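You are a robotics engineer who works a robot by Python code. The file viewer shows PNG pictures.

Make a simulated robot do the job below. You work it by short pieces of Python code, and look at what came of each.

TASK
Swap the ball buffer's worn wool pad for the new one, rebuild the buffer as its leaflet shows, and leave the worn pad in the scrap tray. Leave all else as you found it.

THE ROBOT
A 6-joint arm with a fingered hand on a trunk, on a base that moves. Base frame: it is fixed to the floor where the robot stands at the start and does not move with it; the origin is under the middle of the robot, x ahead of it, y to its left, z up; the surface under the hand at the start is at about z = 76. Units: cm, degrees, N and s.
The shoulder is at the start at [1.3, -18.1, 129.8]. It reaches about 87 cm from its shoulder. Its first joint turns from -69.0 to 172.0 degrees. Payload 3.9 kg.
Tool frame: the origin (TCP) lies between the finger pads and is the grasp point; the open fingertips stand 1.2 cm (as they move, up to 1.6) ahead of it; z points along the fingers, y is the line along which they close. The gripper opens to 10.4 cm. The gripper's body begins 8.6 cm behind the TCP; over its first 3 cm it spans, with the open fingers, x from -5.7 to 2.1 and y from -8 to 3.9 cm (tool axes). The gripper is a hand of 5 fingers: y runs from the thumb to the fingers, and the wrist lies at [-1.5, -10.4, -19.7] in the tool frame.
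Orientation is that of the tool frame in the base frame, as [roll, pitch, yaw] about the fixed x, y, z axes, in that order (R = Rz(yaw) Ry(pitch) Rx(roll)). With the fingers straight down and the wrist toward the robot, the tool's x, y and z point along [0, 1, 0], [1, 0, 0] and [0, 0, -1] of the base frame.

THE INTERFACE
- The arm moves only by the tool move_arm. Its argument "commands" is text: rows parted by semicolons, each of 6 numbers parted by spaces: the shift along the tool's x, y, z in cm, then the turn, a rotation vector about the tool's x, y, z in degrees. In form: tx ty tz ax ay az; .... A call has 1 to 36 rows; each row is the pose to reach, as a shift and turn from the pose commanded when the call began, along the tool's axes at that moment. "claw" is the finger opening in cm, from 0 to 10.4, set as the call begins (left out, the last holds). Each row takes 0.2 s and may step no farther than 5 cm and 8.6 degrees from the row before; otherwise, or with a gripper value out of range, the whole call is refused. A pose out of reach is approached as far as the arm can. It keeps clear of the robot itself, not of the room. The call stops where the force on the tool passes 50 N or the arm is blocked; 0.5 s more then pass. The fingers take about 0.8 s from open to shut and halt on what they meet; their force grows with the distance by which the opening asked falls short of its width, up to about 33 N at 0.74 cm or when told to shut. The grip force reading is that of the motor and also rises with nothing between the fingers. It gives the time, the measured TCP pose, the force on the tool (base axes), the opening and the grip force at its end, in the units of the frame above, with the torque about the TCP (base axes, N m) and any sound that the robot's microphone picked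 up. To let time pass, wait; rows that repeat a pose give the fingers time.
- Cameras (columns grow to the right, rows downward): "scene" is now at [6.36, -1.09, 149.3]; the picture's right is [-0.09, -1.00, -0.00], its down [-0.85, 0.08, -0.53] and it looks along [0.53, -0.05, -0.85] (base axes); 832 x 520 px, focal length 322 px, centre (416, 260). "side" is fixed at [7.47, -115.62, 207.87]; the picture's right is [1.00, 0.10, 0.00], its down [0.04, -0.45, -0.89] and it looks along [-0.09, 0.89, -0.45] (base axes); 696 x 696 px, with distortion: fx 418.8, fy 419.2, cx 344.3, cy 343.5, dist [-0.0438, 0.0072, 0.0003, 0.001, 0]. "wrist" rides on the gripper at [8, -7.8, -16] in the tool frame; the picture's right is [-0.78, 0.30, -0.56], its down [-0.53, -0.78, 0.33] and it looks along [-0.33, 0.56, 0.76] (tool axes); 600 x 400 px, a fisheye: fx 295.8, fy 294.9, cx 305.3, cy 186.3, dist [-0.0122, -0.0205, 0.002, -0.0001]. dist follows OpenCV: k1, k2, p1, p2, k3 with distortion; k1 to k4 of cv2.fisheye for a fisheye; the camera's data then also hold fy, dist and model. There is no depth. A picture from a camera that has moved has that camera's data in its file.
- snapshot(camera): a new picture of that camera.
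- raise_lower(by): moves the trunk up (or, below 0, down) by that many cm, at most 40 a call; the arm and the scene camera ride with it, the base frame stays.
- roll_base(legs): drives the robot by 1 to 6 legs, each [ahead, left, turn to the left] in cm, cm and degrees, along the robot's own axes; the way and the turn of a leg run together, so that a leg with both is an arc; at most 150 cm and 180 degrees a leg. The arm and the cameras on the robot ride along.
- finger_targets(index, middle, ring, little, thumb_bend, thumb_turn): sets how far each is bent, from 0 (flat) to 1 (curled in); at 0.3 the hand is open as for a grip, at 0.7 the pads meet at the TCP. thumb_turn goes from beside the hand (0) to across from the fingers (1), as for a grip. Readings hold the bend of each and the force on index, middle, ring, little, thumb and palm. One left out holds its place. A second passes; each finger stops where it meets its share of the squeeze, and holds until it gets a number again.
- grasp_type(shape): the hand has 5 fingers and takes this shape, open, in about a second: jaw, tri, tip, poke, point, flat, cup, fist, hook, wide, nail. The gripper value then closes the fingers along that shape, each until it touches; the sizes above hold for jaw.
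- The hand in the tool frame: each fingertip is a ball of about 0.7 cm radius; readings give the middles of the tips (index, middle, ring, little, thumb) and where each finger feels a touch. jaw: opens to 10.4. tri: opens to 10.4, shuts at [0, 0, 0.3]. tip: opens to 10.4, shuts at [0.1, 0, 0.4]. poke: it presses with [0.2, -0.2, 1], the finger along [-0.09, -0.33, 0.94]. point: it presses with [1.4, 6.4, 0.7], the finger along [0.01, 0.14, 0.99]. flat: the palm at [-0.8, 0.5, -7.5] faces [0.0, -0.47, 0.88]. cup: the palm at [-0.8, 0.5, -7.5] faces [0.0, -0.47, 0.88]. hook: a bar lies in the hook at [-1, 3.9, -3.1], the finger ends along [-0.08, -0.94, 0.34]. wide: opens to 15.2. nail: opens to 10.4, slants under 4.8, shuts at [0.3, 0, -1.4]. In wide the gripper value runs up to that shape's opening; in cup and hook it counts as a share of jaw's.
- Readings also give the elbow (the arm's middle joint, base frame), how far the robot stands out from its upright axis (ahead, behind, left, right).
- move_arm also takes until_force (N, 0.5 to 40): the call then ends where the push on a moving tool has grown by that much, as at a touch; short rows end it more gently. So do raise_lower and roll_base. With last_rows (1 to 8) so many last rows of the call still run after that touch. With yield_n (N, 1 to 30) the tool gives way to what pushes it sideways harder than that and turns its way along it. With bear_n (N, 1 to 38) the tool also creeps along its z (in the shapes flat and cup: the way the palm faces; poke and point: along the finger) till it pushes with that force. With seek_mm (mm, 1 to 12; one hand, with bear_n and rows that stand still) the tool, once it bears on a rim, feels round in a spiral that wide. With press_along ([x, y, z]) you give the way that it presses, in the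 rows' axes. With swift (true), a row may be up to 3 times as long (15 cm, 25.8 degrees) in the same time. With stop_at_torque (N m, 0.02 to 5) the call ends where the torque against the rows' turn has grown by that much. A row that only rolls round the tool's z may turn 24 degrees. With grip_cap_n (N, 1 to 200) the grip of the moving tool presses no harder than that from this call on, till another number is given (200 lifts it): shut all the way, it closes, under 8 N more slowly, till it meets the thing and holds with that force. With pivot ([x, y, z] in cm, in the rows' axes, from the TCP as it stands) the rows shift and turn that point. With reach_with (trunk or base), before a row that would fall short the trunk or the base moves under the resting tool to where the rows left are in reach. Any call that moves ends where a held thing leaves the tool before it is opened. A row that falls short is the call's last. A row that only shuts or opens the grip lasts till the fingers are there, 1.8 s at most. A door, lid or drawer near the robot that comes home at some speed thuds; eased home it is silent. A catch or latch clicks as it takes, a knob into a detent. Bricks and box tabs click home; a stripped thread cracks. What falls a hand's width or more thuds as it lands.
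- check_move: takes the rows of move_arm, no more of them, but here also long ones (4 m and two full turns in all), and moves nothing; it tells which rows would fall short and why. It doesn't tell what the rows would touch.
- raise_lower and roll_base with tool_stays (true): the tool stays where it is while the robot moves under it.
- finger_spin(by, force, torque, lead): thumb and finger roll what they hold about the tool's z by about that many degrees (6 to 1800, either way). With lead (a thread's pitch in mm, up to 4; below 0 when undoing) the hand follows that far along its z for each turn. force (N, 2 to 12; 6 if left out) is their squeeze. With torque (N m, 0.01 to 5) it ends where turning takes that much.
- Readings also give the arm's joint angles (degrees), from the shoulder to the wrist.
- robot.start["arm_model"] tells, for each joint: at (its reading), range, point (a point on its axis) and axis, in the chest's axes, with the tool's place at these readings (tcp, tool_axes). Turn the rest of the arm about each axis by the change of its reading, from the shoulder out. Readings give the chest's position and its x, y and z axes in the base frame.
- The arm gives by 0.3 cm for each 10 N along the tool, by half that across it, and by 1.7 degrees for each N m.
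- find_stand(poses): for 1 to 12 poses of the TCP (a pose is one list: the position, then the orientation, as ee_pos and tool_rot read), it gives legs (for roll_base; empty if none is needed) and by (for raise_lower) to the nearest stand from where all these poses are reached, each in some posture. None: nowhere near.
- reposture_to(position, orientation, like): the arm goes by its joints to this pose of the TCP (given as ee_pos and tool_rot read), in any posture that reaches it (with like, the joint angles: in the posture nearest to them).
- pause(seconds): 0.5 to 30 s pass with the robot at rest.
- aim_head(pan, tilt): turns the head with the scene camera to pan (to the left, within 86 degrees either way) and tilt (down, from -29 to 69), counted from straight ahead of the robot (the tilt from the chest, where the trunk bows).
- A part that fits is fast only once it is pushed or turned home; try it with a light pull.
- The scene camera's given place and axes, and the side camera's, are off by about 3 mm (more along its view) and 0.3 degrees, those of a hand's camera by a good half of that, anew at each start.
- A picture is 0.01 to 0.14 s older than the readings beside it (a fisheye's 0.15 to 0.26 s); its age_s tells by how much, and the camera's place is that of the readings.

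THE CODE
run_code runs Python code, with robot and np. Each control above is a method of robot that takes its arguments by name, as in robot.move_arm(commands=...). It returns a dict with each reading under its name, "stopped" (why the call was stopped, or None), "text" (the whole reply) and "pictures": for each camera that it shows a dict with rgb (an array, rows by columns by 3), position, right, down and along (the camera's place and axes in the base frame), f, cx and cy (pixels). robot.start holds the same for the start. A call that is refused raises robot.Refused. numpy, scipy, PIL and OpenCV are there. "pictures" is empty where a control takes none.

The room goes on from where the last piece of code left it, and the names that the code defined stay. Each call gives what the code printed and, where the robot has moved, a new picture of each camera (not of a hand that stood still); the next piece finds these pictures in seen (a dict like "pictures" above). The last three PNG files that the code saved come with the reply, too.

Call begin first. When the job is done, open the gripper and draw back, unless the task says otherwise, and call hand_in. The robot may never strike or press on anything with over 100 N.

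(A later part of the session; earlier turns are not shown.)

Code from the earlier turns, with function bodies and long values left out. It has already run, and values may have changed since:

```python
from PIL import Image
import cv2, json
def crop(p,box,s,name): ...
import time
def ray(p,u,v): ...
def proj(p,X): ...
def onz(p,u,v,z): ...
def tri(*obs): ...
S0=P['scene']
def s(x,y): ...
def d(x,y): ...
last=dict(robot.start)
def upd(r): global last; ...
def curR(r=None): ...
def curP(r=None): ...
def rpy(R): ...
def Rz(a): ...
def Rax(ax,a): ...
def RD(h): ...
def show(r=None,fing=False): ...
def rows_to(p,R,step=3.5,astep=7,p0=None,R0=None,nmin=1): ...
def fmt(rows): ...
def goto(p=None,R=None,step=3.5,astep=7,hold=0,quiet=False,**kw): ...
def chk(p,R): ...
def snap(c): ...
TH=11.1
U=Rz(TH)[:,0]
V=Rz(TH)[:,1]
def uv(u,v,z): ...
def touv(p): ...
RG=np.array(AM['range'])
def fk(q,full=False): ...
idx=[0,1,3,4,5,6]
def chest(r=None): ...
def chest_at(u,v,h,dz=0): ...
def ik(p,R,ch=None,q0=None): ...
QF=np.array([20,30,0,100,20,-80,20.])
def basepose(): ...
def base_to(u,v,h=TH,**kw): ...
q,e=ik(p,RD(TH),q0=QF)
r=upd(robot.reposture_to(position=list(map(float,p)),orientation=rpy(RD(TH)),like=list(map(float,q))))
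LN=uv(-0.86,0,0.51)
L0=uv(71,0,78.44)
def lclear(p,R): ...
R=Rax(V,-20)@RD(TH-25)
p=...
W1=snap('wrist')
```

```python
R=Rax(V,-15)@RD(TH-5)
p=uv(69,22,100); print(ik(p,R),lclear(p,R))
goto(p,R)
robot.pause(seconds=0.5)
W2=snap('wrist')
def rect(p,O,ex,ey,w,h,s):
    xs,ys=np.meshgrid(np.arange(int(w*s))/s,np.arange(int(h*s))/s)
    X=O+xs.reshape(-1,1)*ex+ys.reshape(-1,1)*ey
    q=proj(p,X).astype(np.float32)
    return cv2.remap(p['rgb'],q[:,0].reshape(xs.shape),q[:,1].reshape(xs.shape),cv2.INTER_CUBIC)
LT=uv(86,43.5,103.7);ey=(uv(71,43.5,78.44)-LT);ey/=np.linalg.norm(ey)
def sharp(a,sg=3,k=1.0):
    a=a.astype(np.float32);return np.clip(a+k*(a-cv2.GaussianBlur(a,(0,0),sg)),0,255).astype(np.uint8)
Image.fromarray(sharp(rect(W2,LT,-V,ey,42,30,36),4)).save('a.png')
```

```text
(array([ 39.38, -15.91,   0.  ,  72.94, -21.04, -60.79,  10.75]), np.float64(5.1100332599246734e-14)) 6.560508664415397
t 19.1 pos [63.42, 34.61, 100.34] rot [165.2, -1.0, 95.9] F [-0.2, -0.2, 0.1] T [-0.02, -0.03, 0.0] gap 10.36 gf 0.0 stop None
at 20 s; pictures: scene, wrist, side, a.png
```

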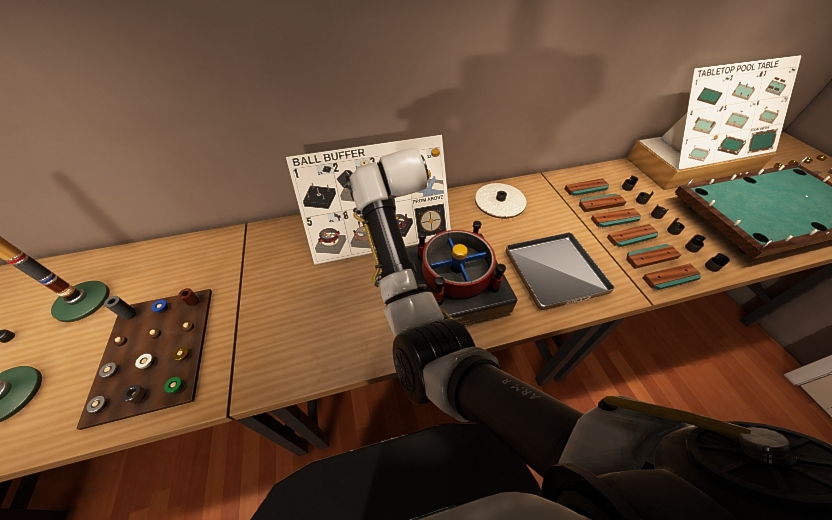

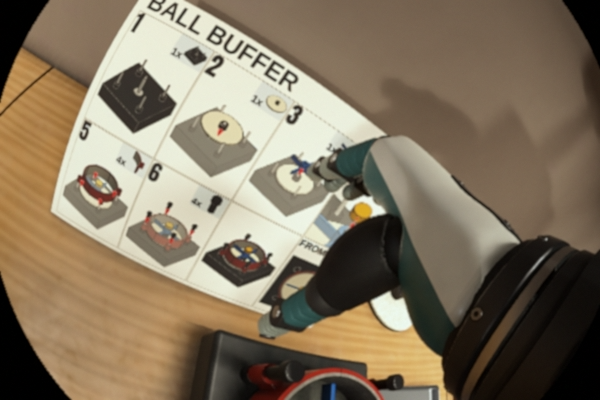

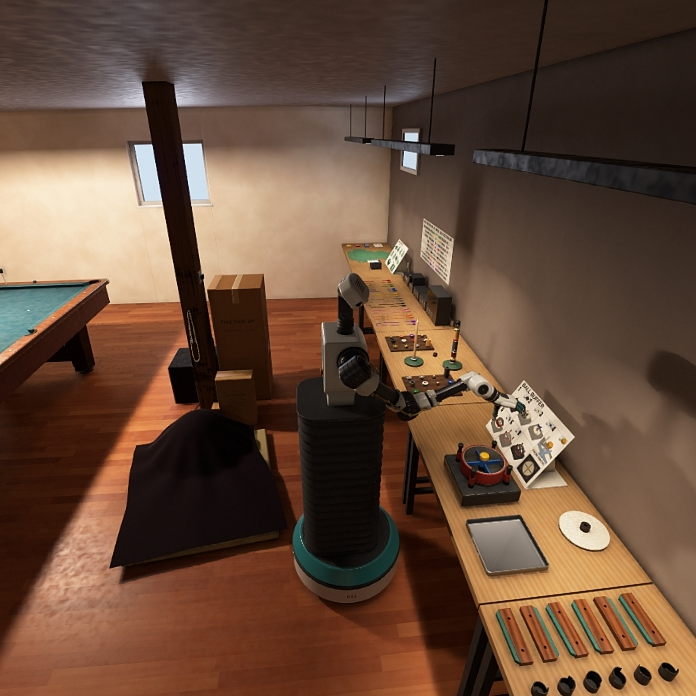

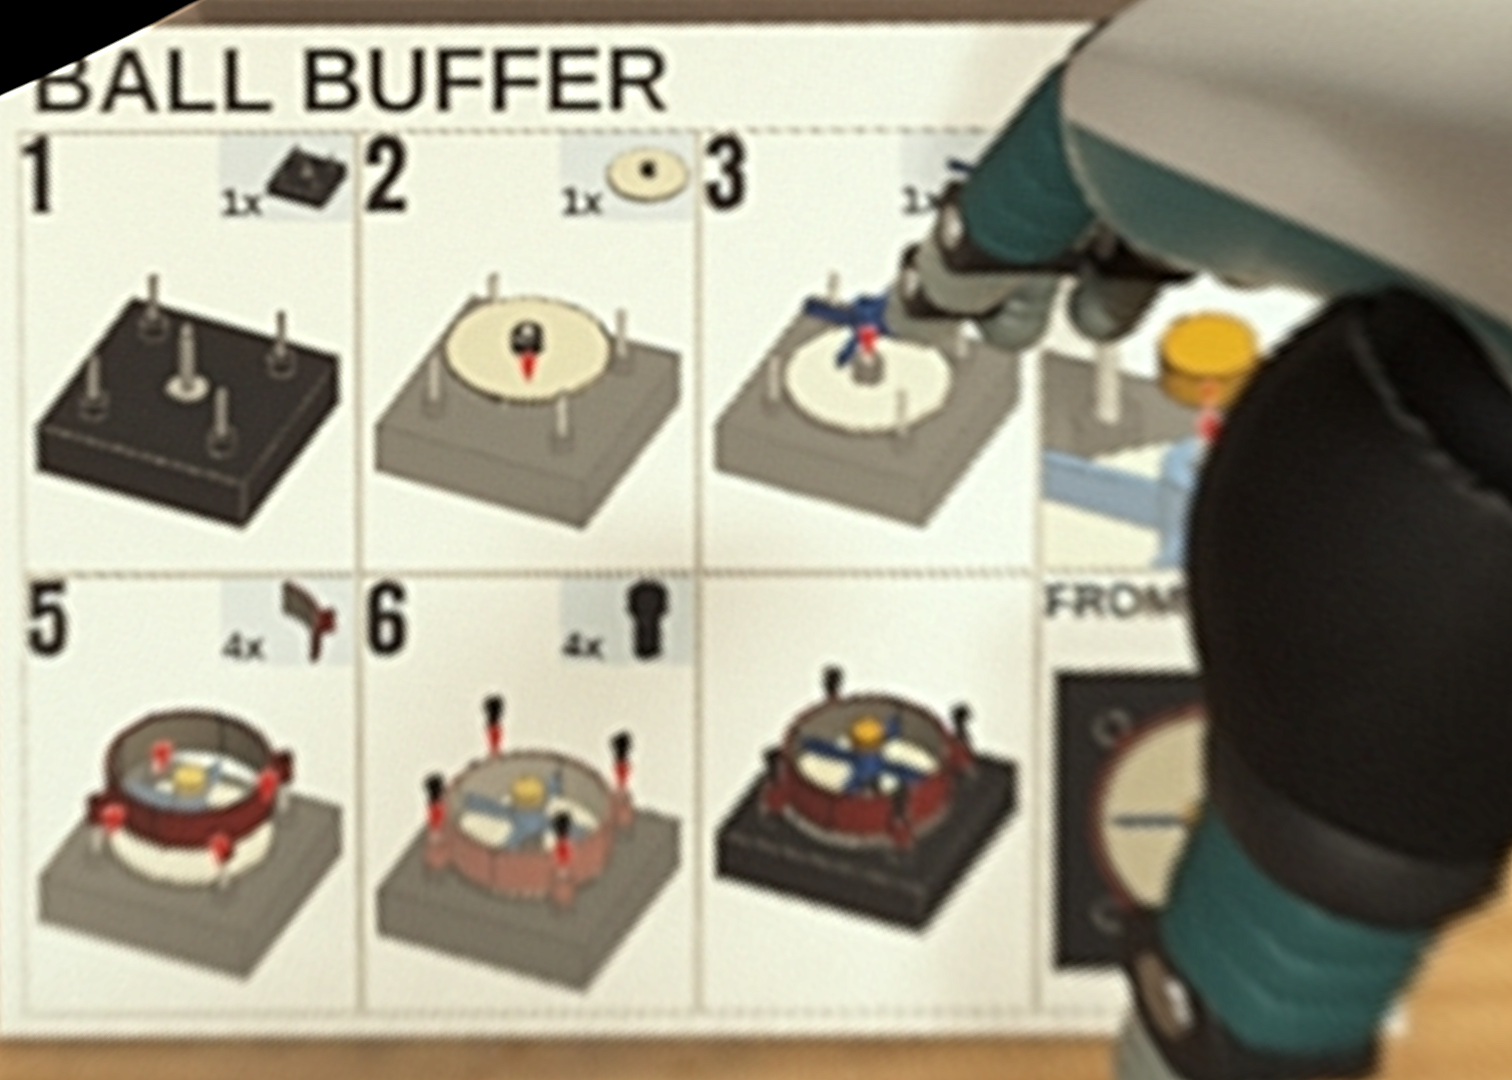

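```python
CAM=np.array([8,-7.8,-16.])
goto(uv(58,15,106),RD(TH),quiet=True)
views=[]
for (u,v,z,h) in [(61,-0.5,102,TH),(54,4,101,TH),(57,-6,100,TH+25)]:
    goto(uv(u,v,z),RD(h)); robot.pause(seconds=0.5); views.append(snap('wrist'))
for i,w in enumerate(views): crop(w,(0,50,400,400),3.5,'abc'[i]+'.png')
```

```text
t 22.7 pos [59.84, 11.34, 101.86] rot [-179.8, 0.1, 101.5] F [0.1, -0.2, -0.5] T [0.0, -0.03, -0.02] gap 10.36 gf 0.1 stop None
t 24.2 pos [52.31, 14.42, 100.97] rot [179.8, 0.2, 100.8] F [-0.9, 0.1, -0.3] T [0.01, -0.02, 0.02] gap 10.36 gf 0.0 stop None
t 26.0 pos [57.19, 5.07, 99.7] rot [179.9, -0.3, 126.1] F [-0.2, -0.4, 0.2] T [-0.01, -0.01, 0.0] gap 10.36 gf 0.0 stop None
at 27 s; pictures: scene, wrist, side, a.png, b.png, c.png
```

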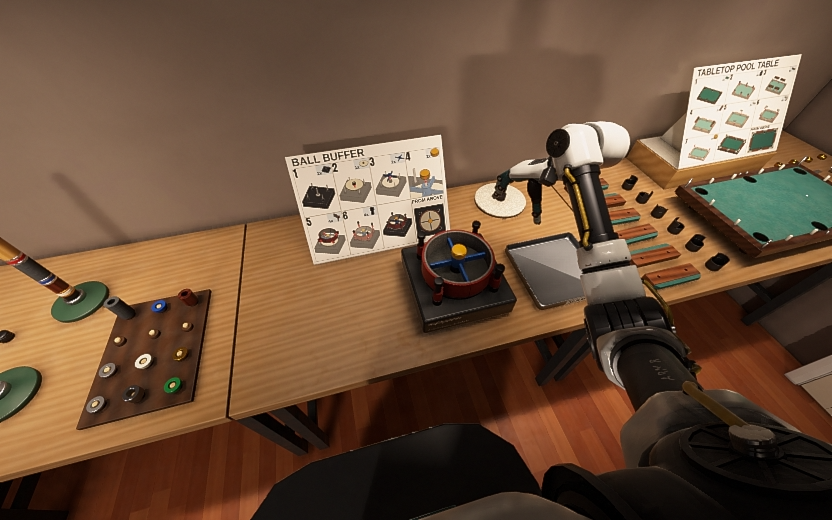

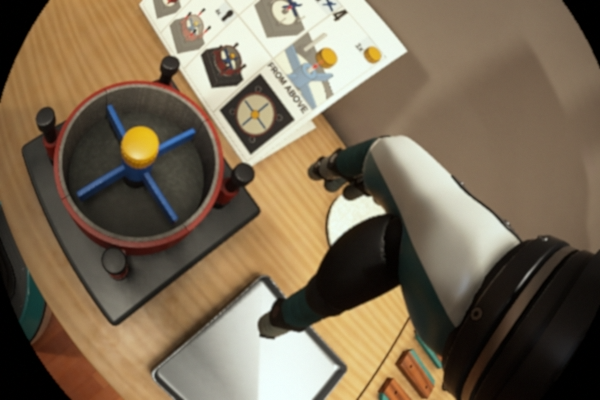

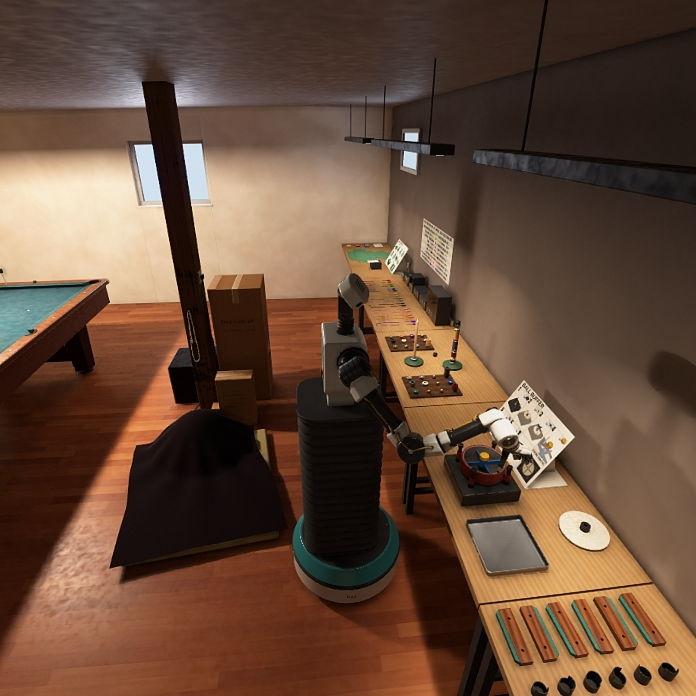

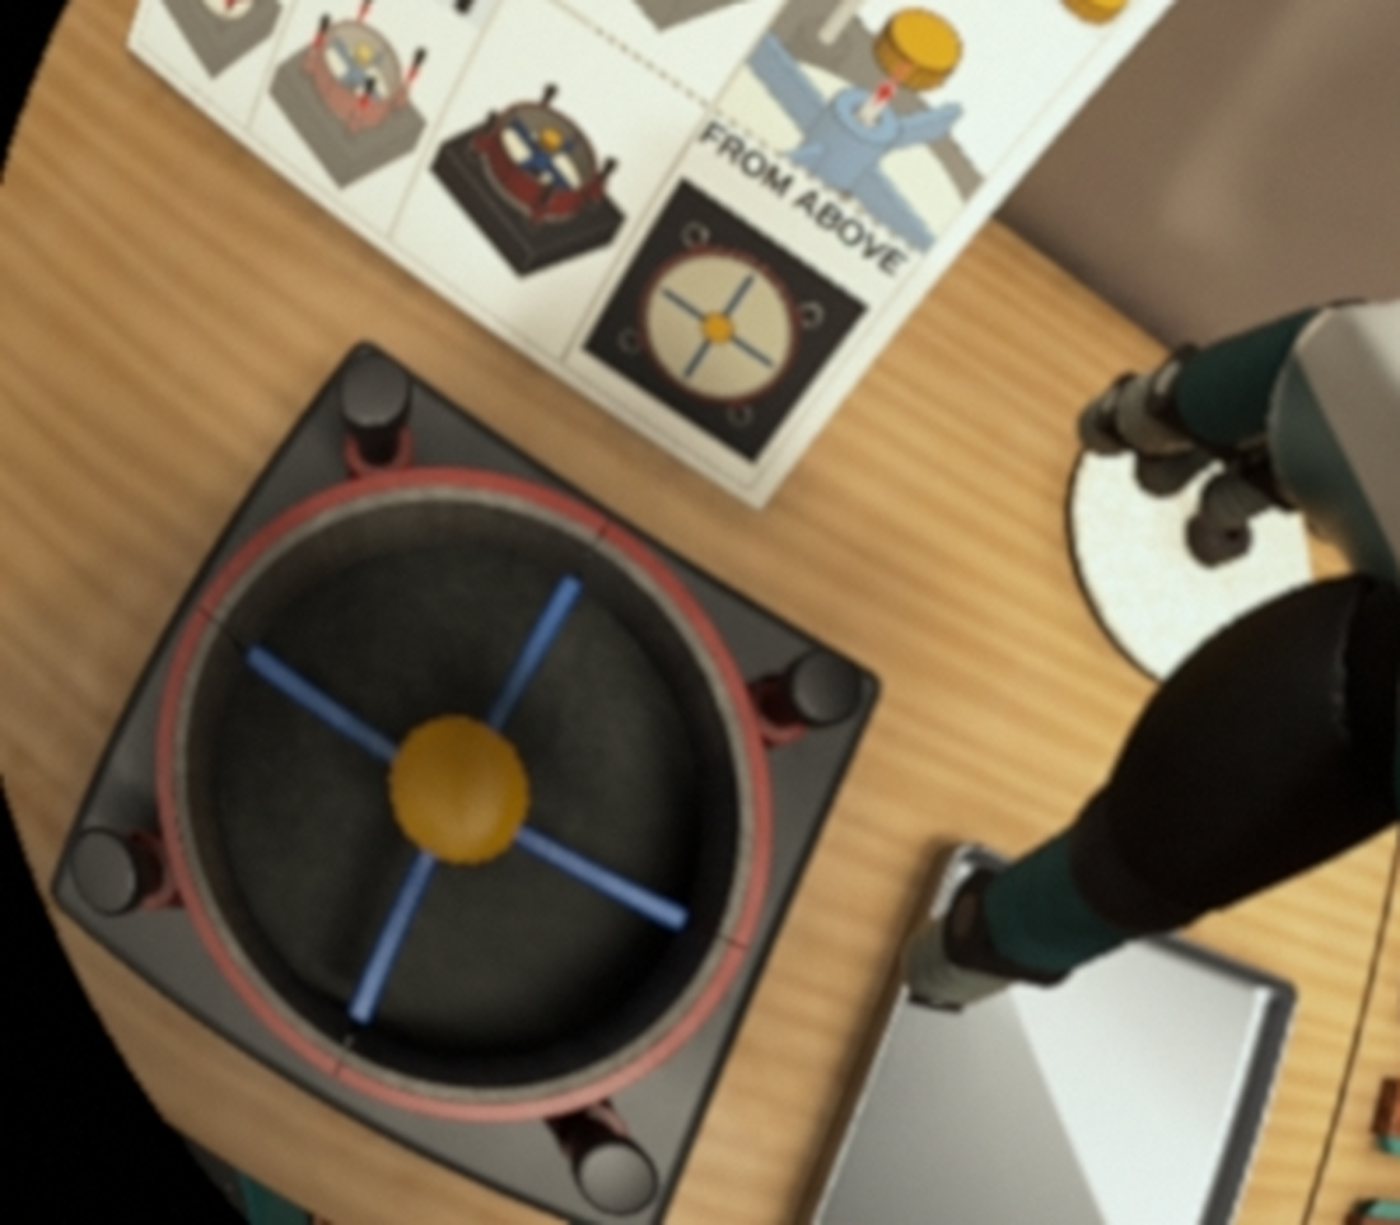

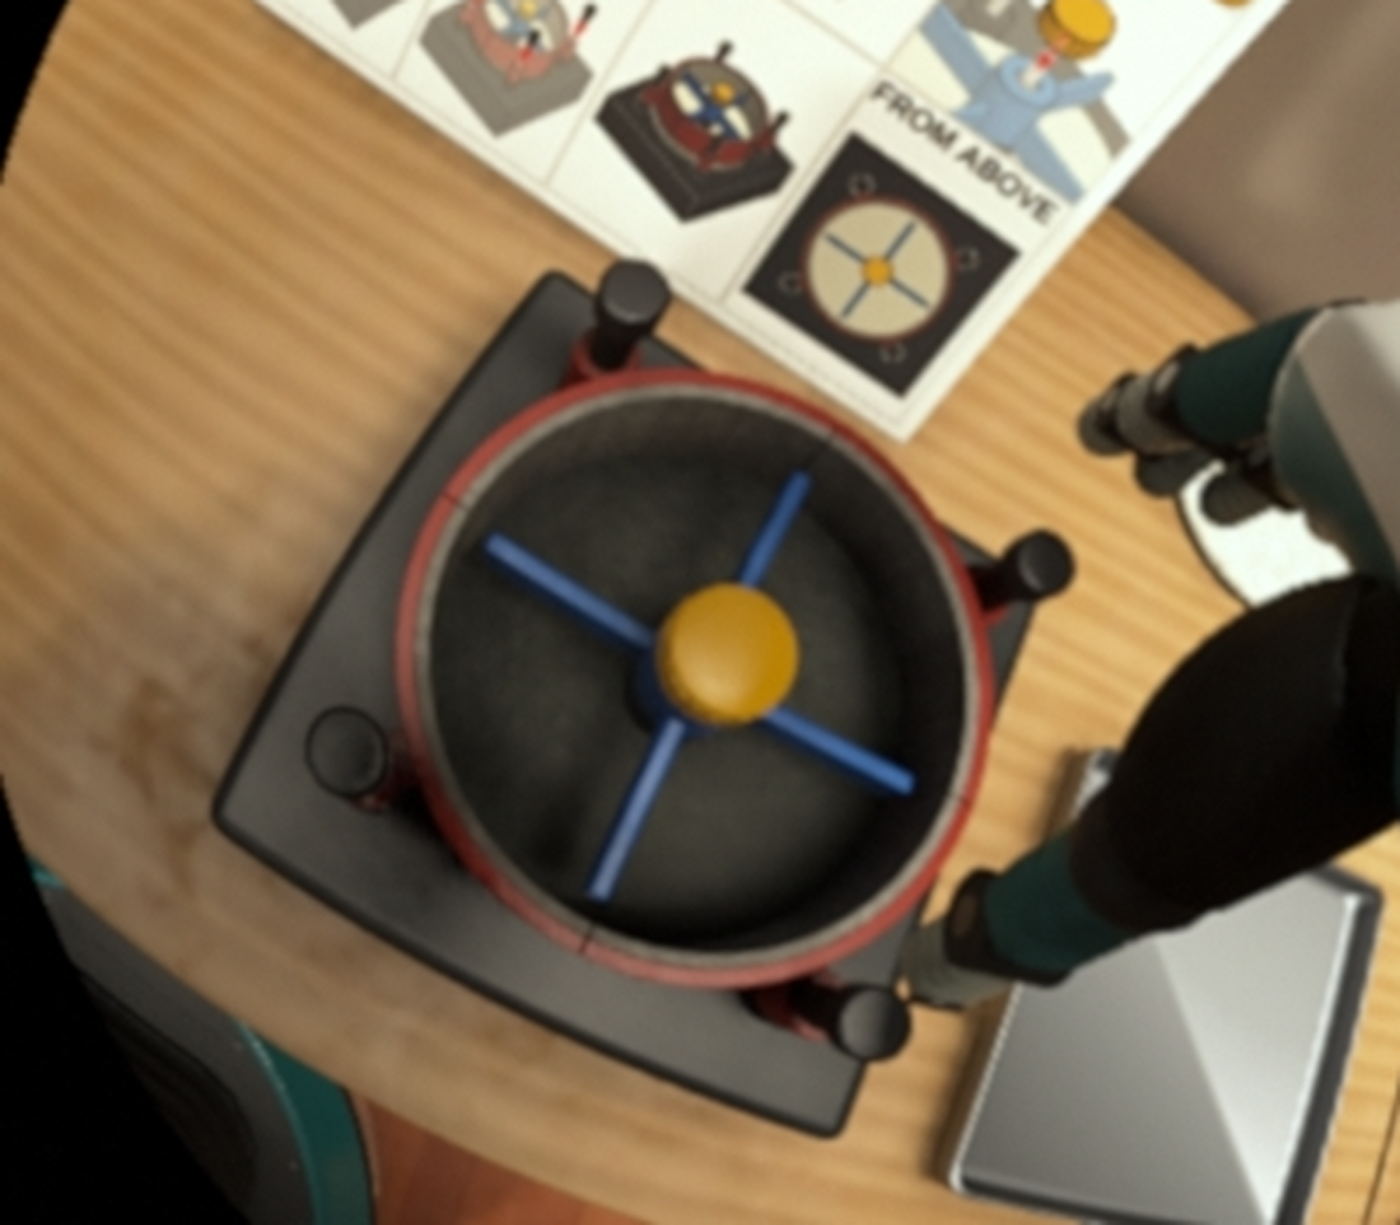

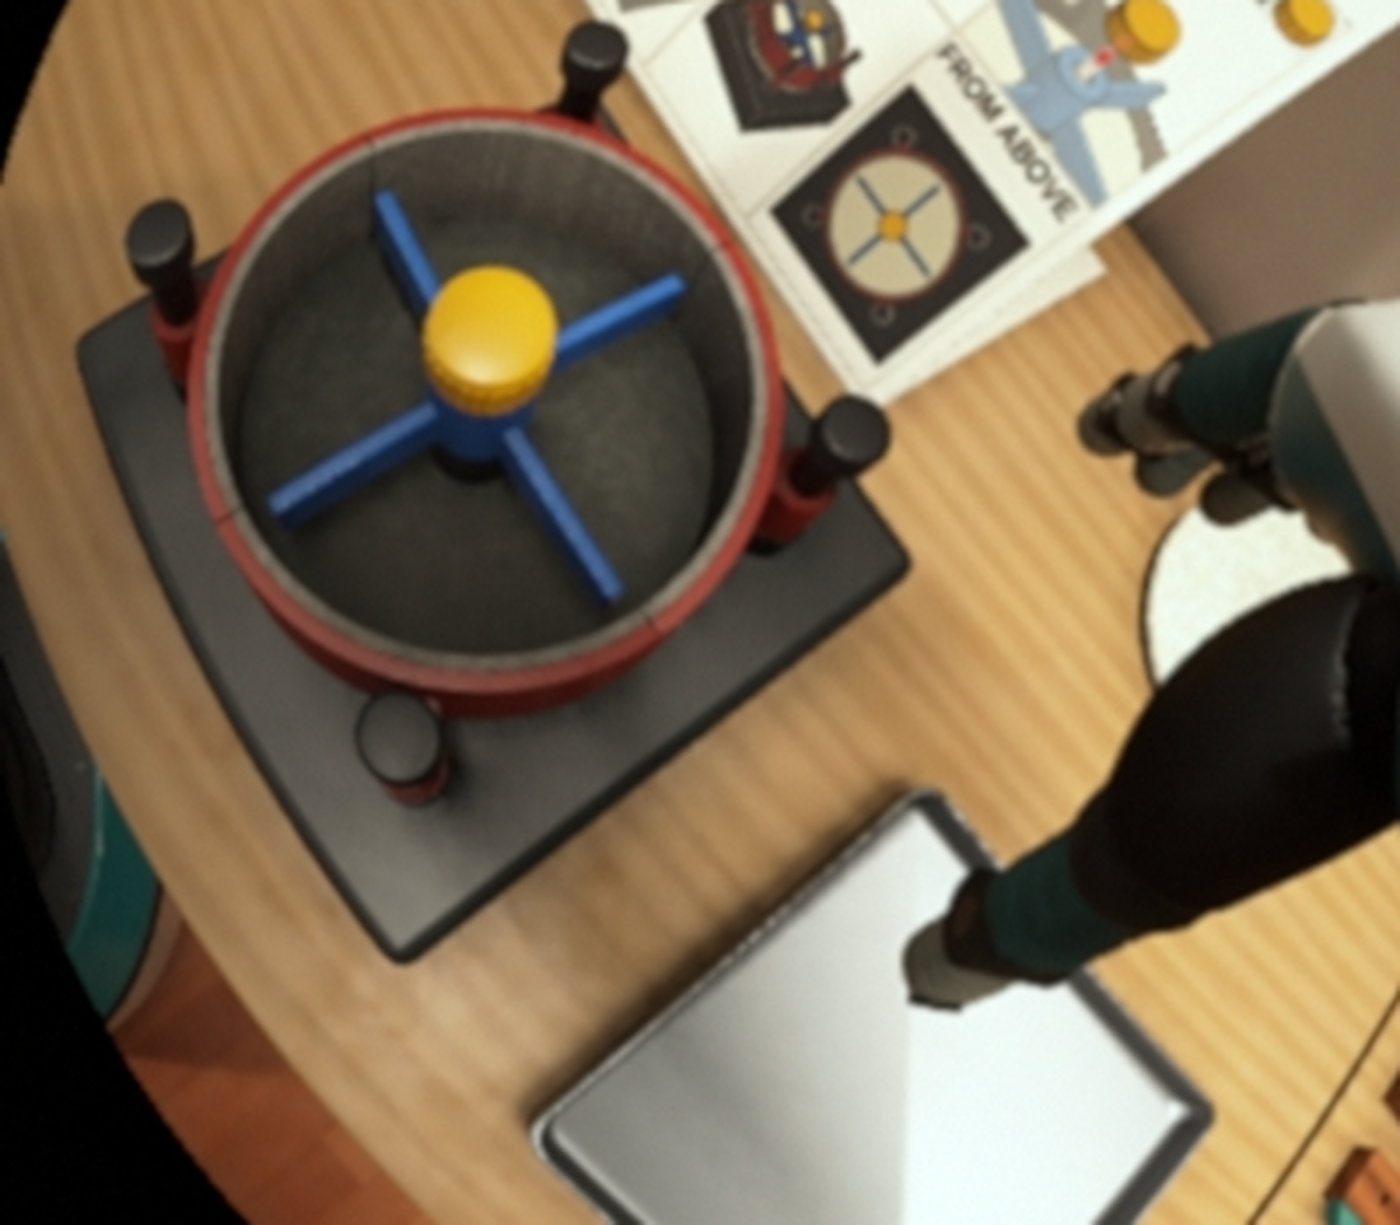

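```python
def w(i,x,y): return (views[i],(x+.5)/3.5-.5,50+(y+.5)/3.5-.5)
D={'BL':[(375,388),(635,292),(596,49)],'BR':[(827,688),(1043,563),(855,429)],'FR':[(617,1177),(873,1024),(400,738)],'FL':[(103,871),(347,751),(158,235)],'Y':[(459,789),(731,648),(491,325)],
'sB':[(607,524),(838,427),(730,241)],'sR':[(748,945),(972,804),(660,633)],'sF':[(335,1078),(583,953),(215,523)],'sL':[(197,605),(440,492),(371,137)],
'tB':[(573,580),(802,476),(680,283)],'tR':[(684,920),(912,783),(616,595)],'tF':[(358,1020),(598,897),(273,505)],'tL':[(251,653),(490,542),(383,195)]}
M={}
for k,o in D.items():
    X,e=tri(*[w(i,*o[i]) for i in range(3)]);M[k]=touv(X);print(k,M[k],e)
def top(p,c,z,half,s):
    return rect(p,uv(c[0]+half,c[1]+half,z),-V,-U,2*half,2*half,s)
def grid(im,c,half,s,stepg=1,lab=2):
    im=im.copy();ov=im.copy()
    for k in np.arange(np.ceil((c[1]-half)/stepg)*stepg,c[1]+half,stepg):
        x=int(round((c[1]+half-k)*s));cv2.line(ov,(x,0),(x,im.shape[0]),(0,255,255),1)
        if abs(k/lab-round(k/lab))<1e-6: cv2.putText(im,'%g'%k,(x+2,14),0,.5,(0,255,0),1);cv2.putText(ov,'%g'%k,(x+2,14),0,.5,(0,255,0),1)
    for k in np.arange(np.ceil((c[0]-half)/stepg)*stepg,c[0]+half,stepg):
        y=int(round((c[0]+half-k)*s));cv2.line(ov,(0,y),(im.shape[1],y),(0,255,255),1)
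        if abs(k/lab-round(k/lab))<1e-6: cv2.putText(im,'%g'%k,(2,y-2),0,.5,(0,255,0),1);cv2.putText(ov,'%g'%k,(2,y-2),0,.5,(0,255,0),1)
    return cv2.addWeighted(im,.75,ov,.25,0)
def gam(a,g=0.6): return (255*(a/255.)**g).astype(np.uint8)
c=(53.5,7.5)
Image.fromarray(grid(gam(top(views[0],c,M['sB'][2],12,45)),c,12,45)).save('a.png')
c=(83.3,-19.5)
Image.fromarray(grid(top(S0,c,78.7,10,45),c,10,45)).save('b.png')
crop(gam(seen['scene']['rgb']),(395,210,525,340),9,'c.png')
```

```text
BL [61.9  15.29 91.51] [0.07 0.09 0.06]
BR [61.7   0.6  91.86] [0.16 0.2  0.13]
FR [47.11  0.56 91.76] [0.12 0.17 0.15]
FL [47.12 15.21 91.79] [0.08 0.12 0.13]
Y [54.45  7.93 91.87] [0.15 0.17 0.14]
sB [63.05  7.88 89.88] [0.12 0.22 0.16]
sR [54.49 -0.86 89.79] [0.17 0.19 0.13]
sF [45.67  7.85 90.01] [0.1  0.12 0.11]
sL [54.59 16.85 89.21] [0.11 0.16 0.25]
tB [61.61  7.9  88.4 ] [0.08 0.15 0.13]
tR [54.44  0.75 88.68] [0.11 0.11 0.07]
tF [47.3   7.86 88.75] [0.12 0.18 0.18]
tL [54.41 14.96 88.57] [0.11 0.17 0.16]
at 27 s; pictures: a.png, b.png, c.png
```

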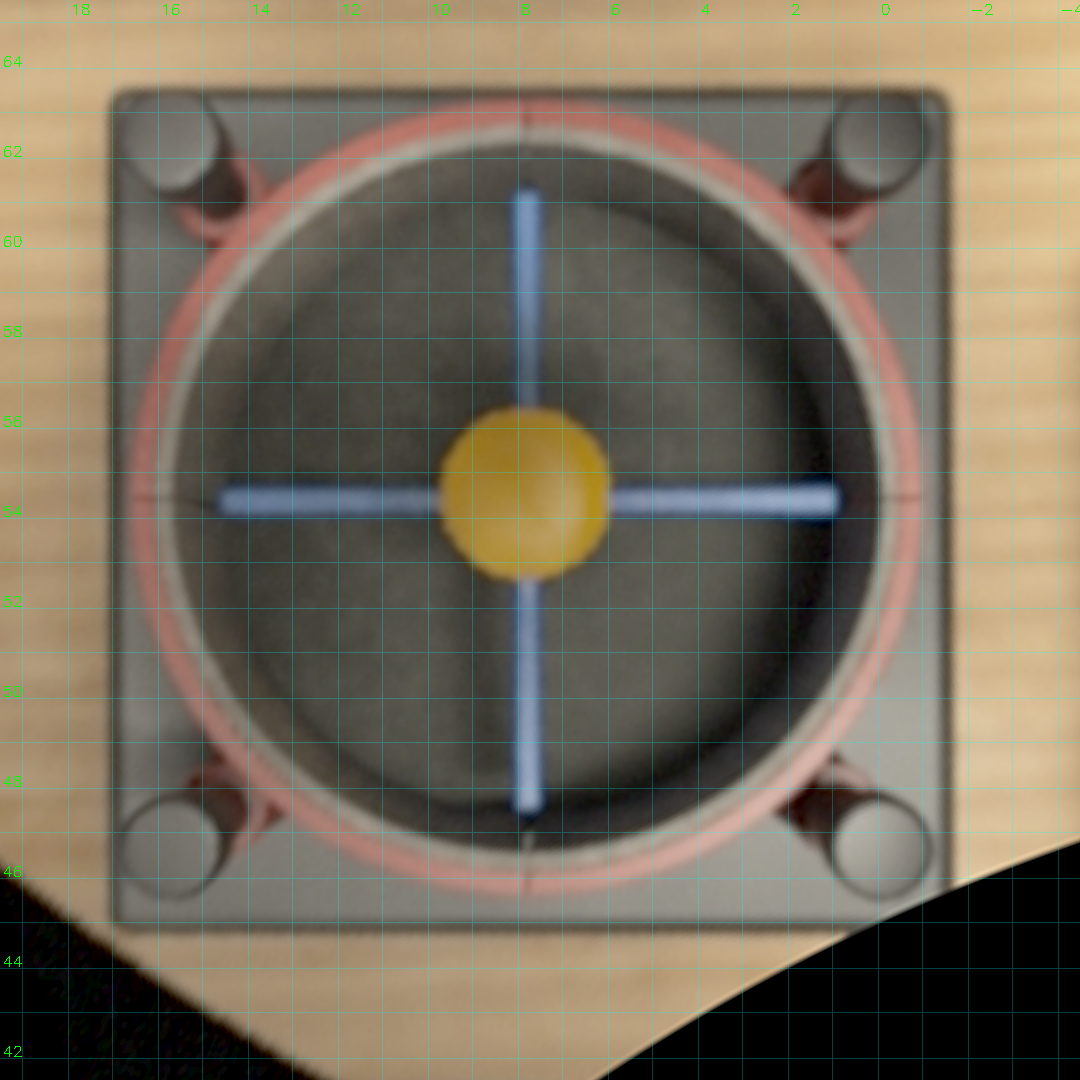

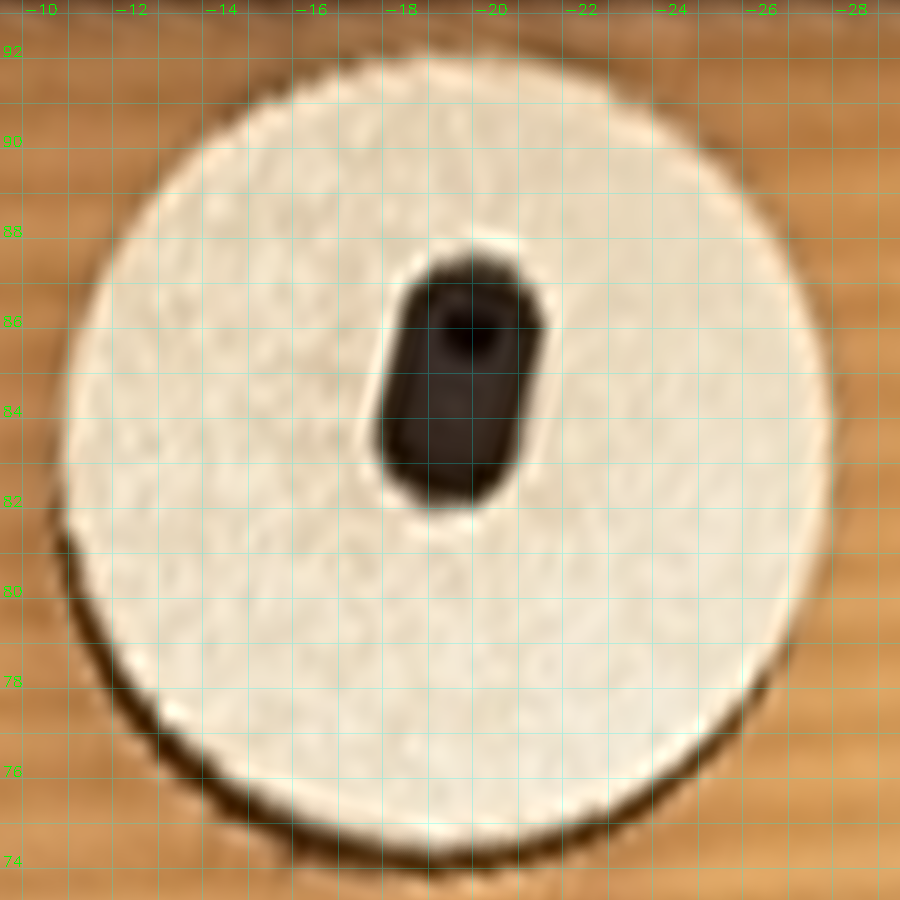

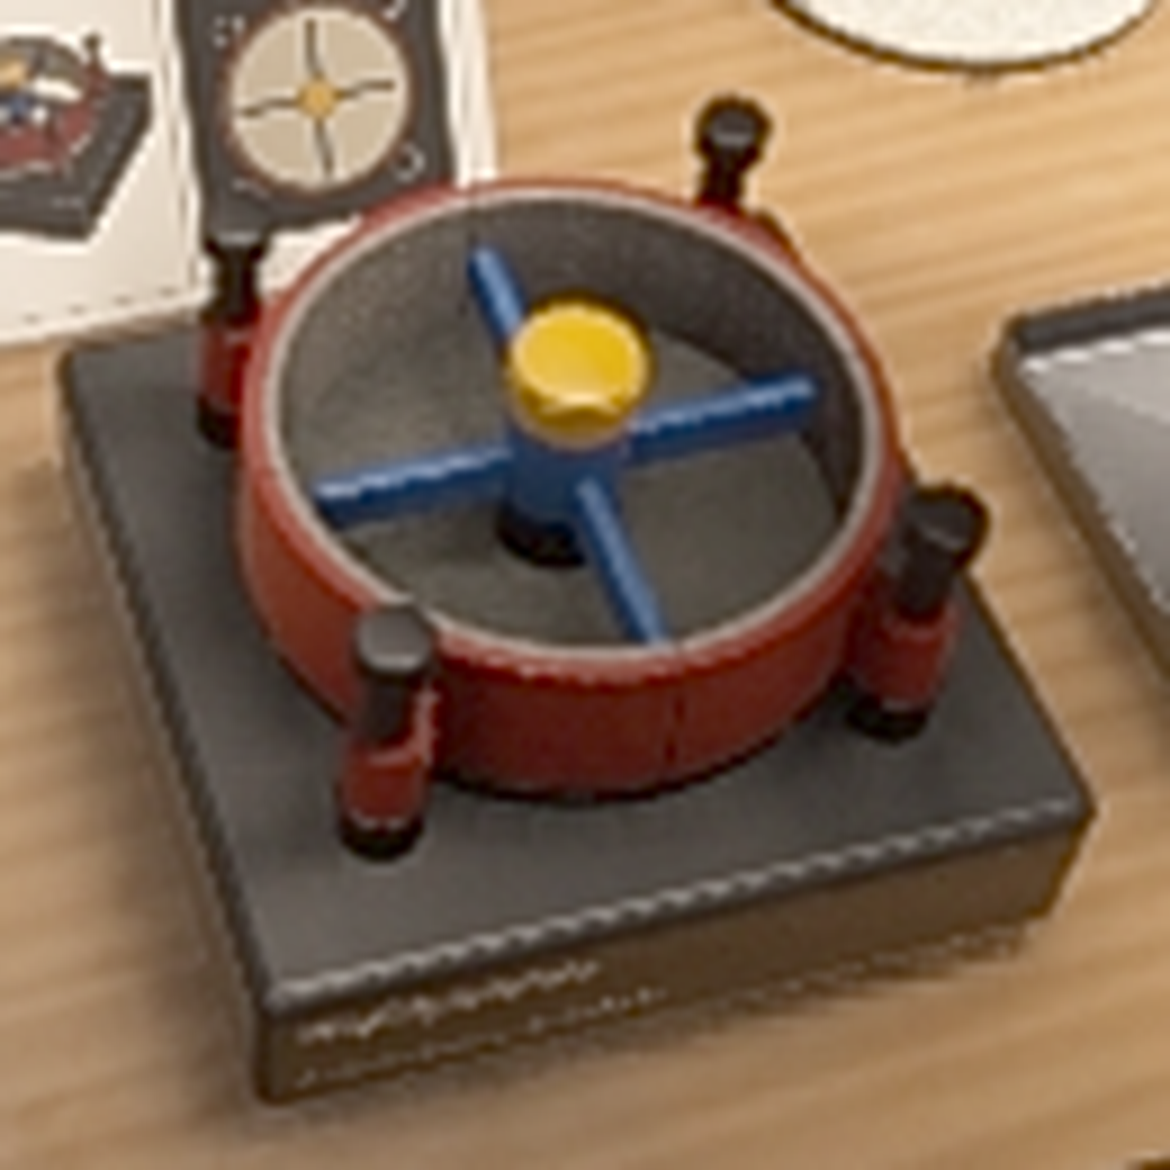

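```python
C0=np.array([54.45,7.9]);POST={'BL':C0+[7.33,7.33],'BR':C0+[7.33,-7.33],'FR':C0+[-7.33,-7.33],'FL':C0+[-7.33,7.33]}
YAW={'BL':45,'BR':-45,'FR':45,'FL':-45}
def margin(q): return np.min(np.minimum(q[idx]-RG[idx,0],RG[idx,1]-q[idx]))
def tst(p,R,ch):
    q,e=ik(p,R,ch,QF); return round(margin(q)) if e<.02 else -round(e,1)
for bu in(1,6):
 for bv in(42,50,56):
  for dz in(3,-5):
    ch=chest_at(bu,bv,TH,dz)
    o=[tst(uv(*POST[k],z),RD(TH+YAW[k]),ch) for k in POST for z in(86,99)]
    o2=[tst(uv(u,v,78.5),RD(TH+10),ch) for u,v in[(42,26),(42,40),(52,45),(62,26),(62,40)]]
    o3=[tst(uv(52,-22,80),RD(TH-40),ch)]
    print(bu,bv,dz,*o,'|',*o2,'|',*o3)
```

```text
1 42 3 35 26 35 37 42 36 18 16 | 14 -3.6 -3.4 18 5 | -2.0
1 42 -5 33 17 36 26 38 31 17 8 | 11 -5.5 -5.5 17 2 | 36
1 50 3 -0.3 28 22 44 39 33 31 18 | 29 3 2 26 12 | -6.4
1 50 -5 35 19 44 33 35 27 27 5 | 30 -0.6 -0.9 27 10 | -3.3
1 56 3 -2.1 31 -1.7 40 -0.8 26 41 21 | 40 14 10 32 18 | -10.1
1 56 -5 -0.2 21 28 41 30 20 30 9 | 32 11 7 34 17 | -7.0
6 42 3 38 22 37 30 49 39 17 15 | 13 -4.7 -5.1 17 2 | 31
6 42 -5 29 13 38 19 44 -0.1 15 5 | 9 -6.6 -7.1 16 -0.9 | 57
6 50 3 40 25 45 36 45 48 33 15 | 30 1 -0.4 27 10 | -3.9
6 50 -5 31 17 44 25 46 50 25 1 | 22 -1.7 -2.4 28 8 | -0.9
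6 56 3 38 26 37 43 38 36 42 20 | 38 13 8 34 17 | -7.6
6 56 -5 32 18 51 32 37 33 28 7 | 24 9 4 36 16 | -4.6
at 27 s; pictures: none, as the robot has not moved
```

```python
goto(uv(50,-8,103),RD(TH))
base_to(5,52)
upd(robot.aim_head(pan=-25,tilt=52))
views2=[]
for (u,v,z,h) in [(61,-0.5,100,TH),(54,4,99,TH),(57,-6,98,TH+25),(50,3,99,TH-25)]:
    goto(uv(u,v,z),RD(h)); upd(robot.pause(seconds=0.5)); show(); views2.append(snap('wrist'))
c=(54.45,7.9)
ims=[grid(gam(top(w_,c,91.7,10,35)),c,10,35) for w_ in views2]
Image.fromarray(np.vstack([np.hstack(ims[:2]),np.hstack(ims[2:])])).save('a.png')
```

```text
t 27.9 pos [50.49, 1.44, 103.31] rot [179.9, -0.1, 101.2] F [0.6, 0.6, 0.4] T [-0.02, -0.03, 0.0] gap 10.36 gf 0.1 stop None
base (array([ 5.47, 52.  ]), 10.9) None
t 32.8 pos [59.99, 11.14, 100.11] rot [-180.0, -0.1, 101.4] F [0.6, 0.1, -1.0] T [0.0, 0.0, 0.03] gap 10.36 gf 0.0 stop None
t 33.3 pos [60.03, 11.27, 99.98] rot [-180.0, -0.1, 101.4] F [0.3, 0.0, -1.0] T [-0.01, 0.0, 0.03] gap 10.36 gf 0.0 stop None
t 34.5 pos [52.29, 14.05, 98.78] rot [-180.0, 0.1, 100.7] F [-0.1, 0.1, -0.3] T [0.01, 0.0, -0.01] gap 10.36 gf 0.3 stop None
t 35.0 pos [52.26, 14.01, 98.78] rot [-180.0, 0.0, 100.7] F [-0.2, 0.6, 0.6] T [-0.01, 0.02, -0.03] gap 10.36 gf 0.1 stop None
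t 36.9 pos [57.29, 5.21, 98.22] rot [179.8, 0.3, 126.4] F [0.1, 0.3, -0.3] T [0.02, 0.04, -0.06] gap 10.36 gf 0.0 stop None
t 37.4 pos [57.28, 5.17, 98.2] rot [179.8, 0.3, 126.4] F [-0.4, -0.4, 0.6] T [0.0, 0.0, -0.02] gap 10.36 gf 0.1 stop None
t 40.2 pos [48.35, 12.75, 98.95] rot [179.9, 0.2, 75.9] F [0.0, 0.2, 0.0] T [0.06, -0.03, 0.01] gap 10.36 gf 0.1 stop None
t 40.7 pos [48.36, 12.74, 98.96] rot [179.8, 0.2, 75.9] F [-0.5, 0.5, 0.5] T [-0.04, 0.0, -0.02] gap 10.36 gf 0.0 stop None
at 41 s; pictures: scene, wrist, side, a.png
```

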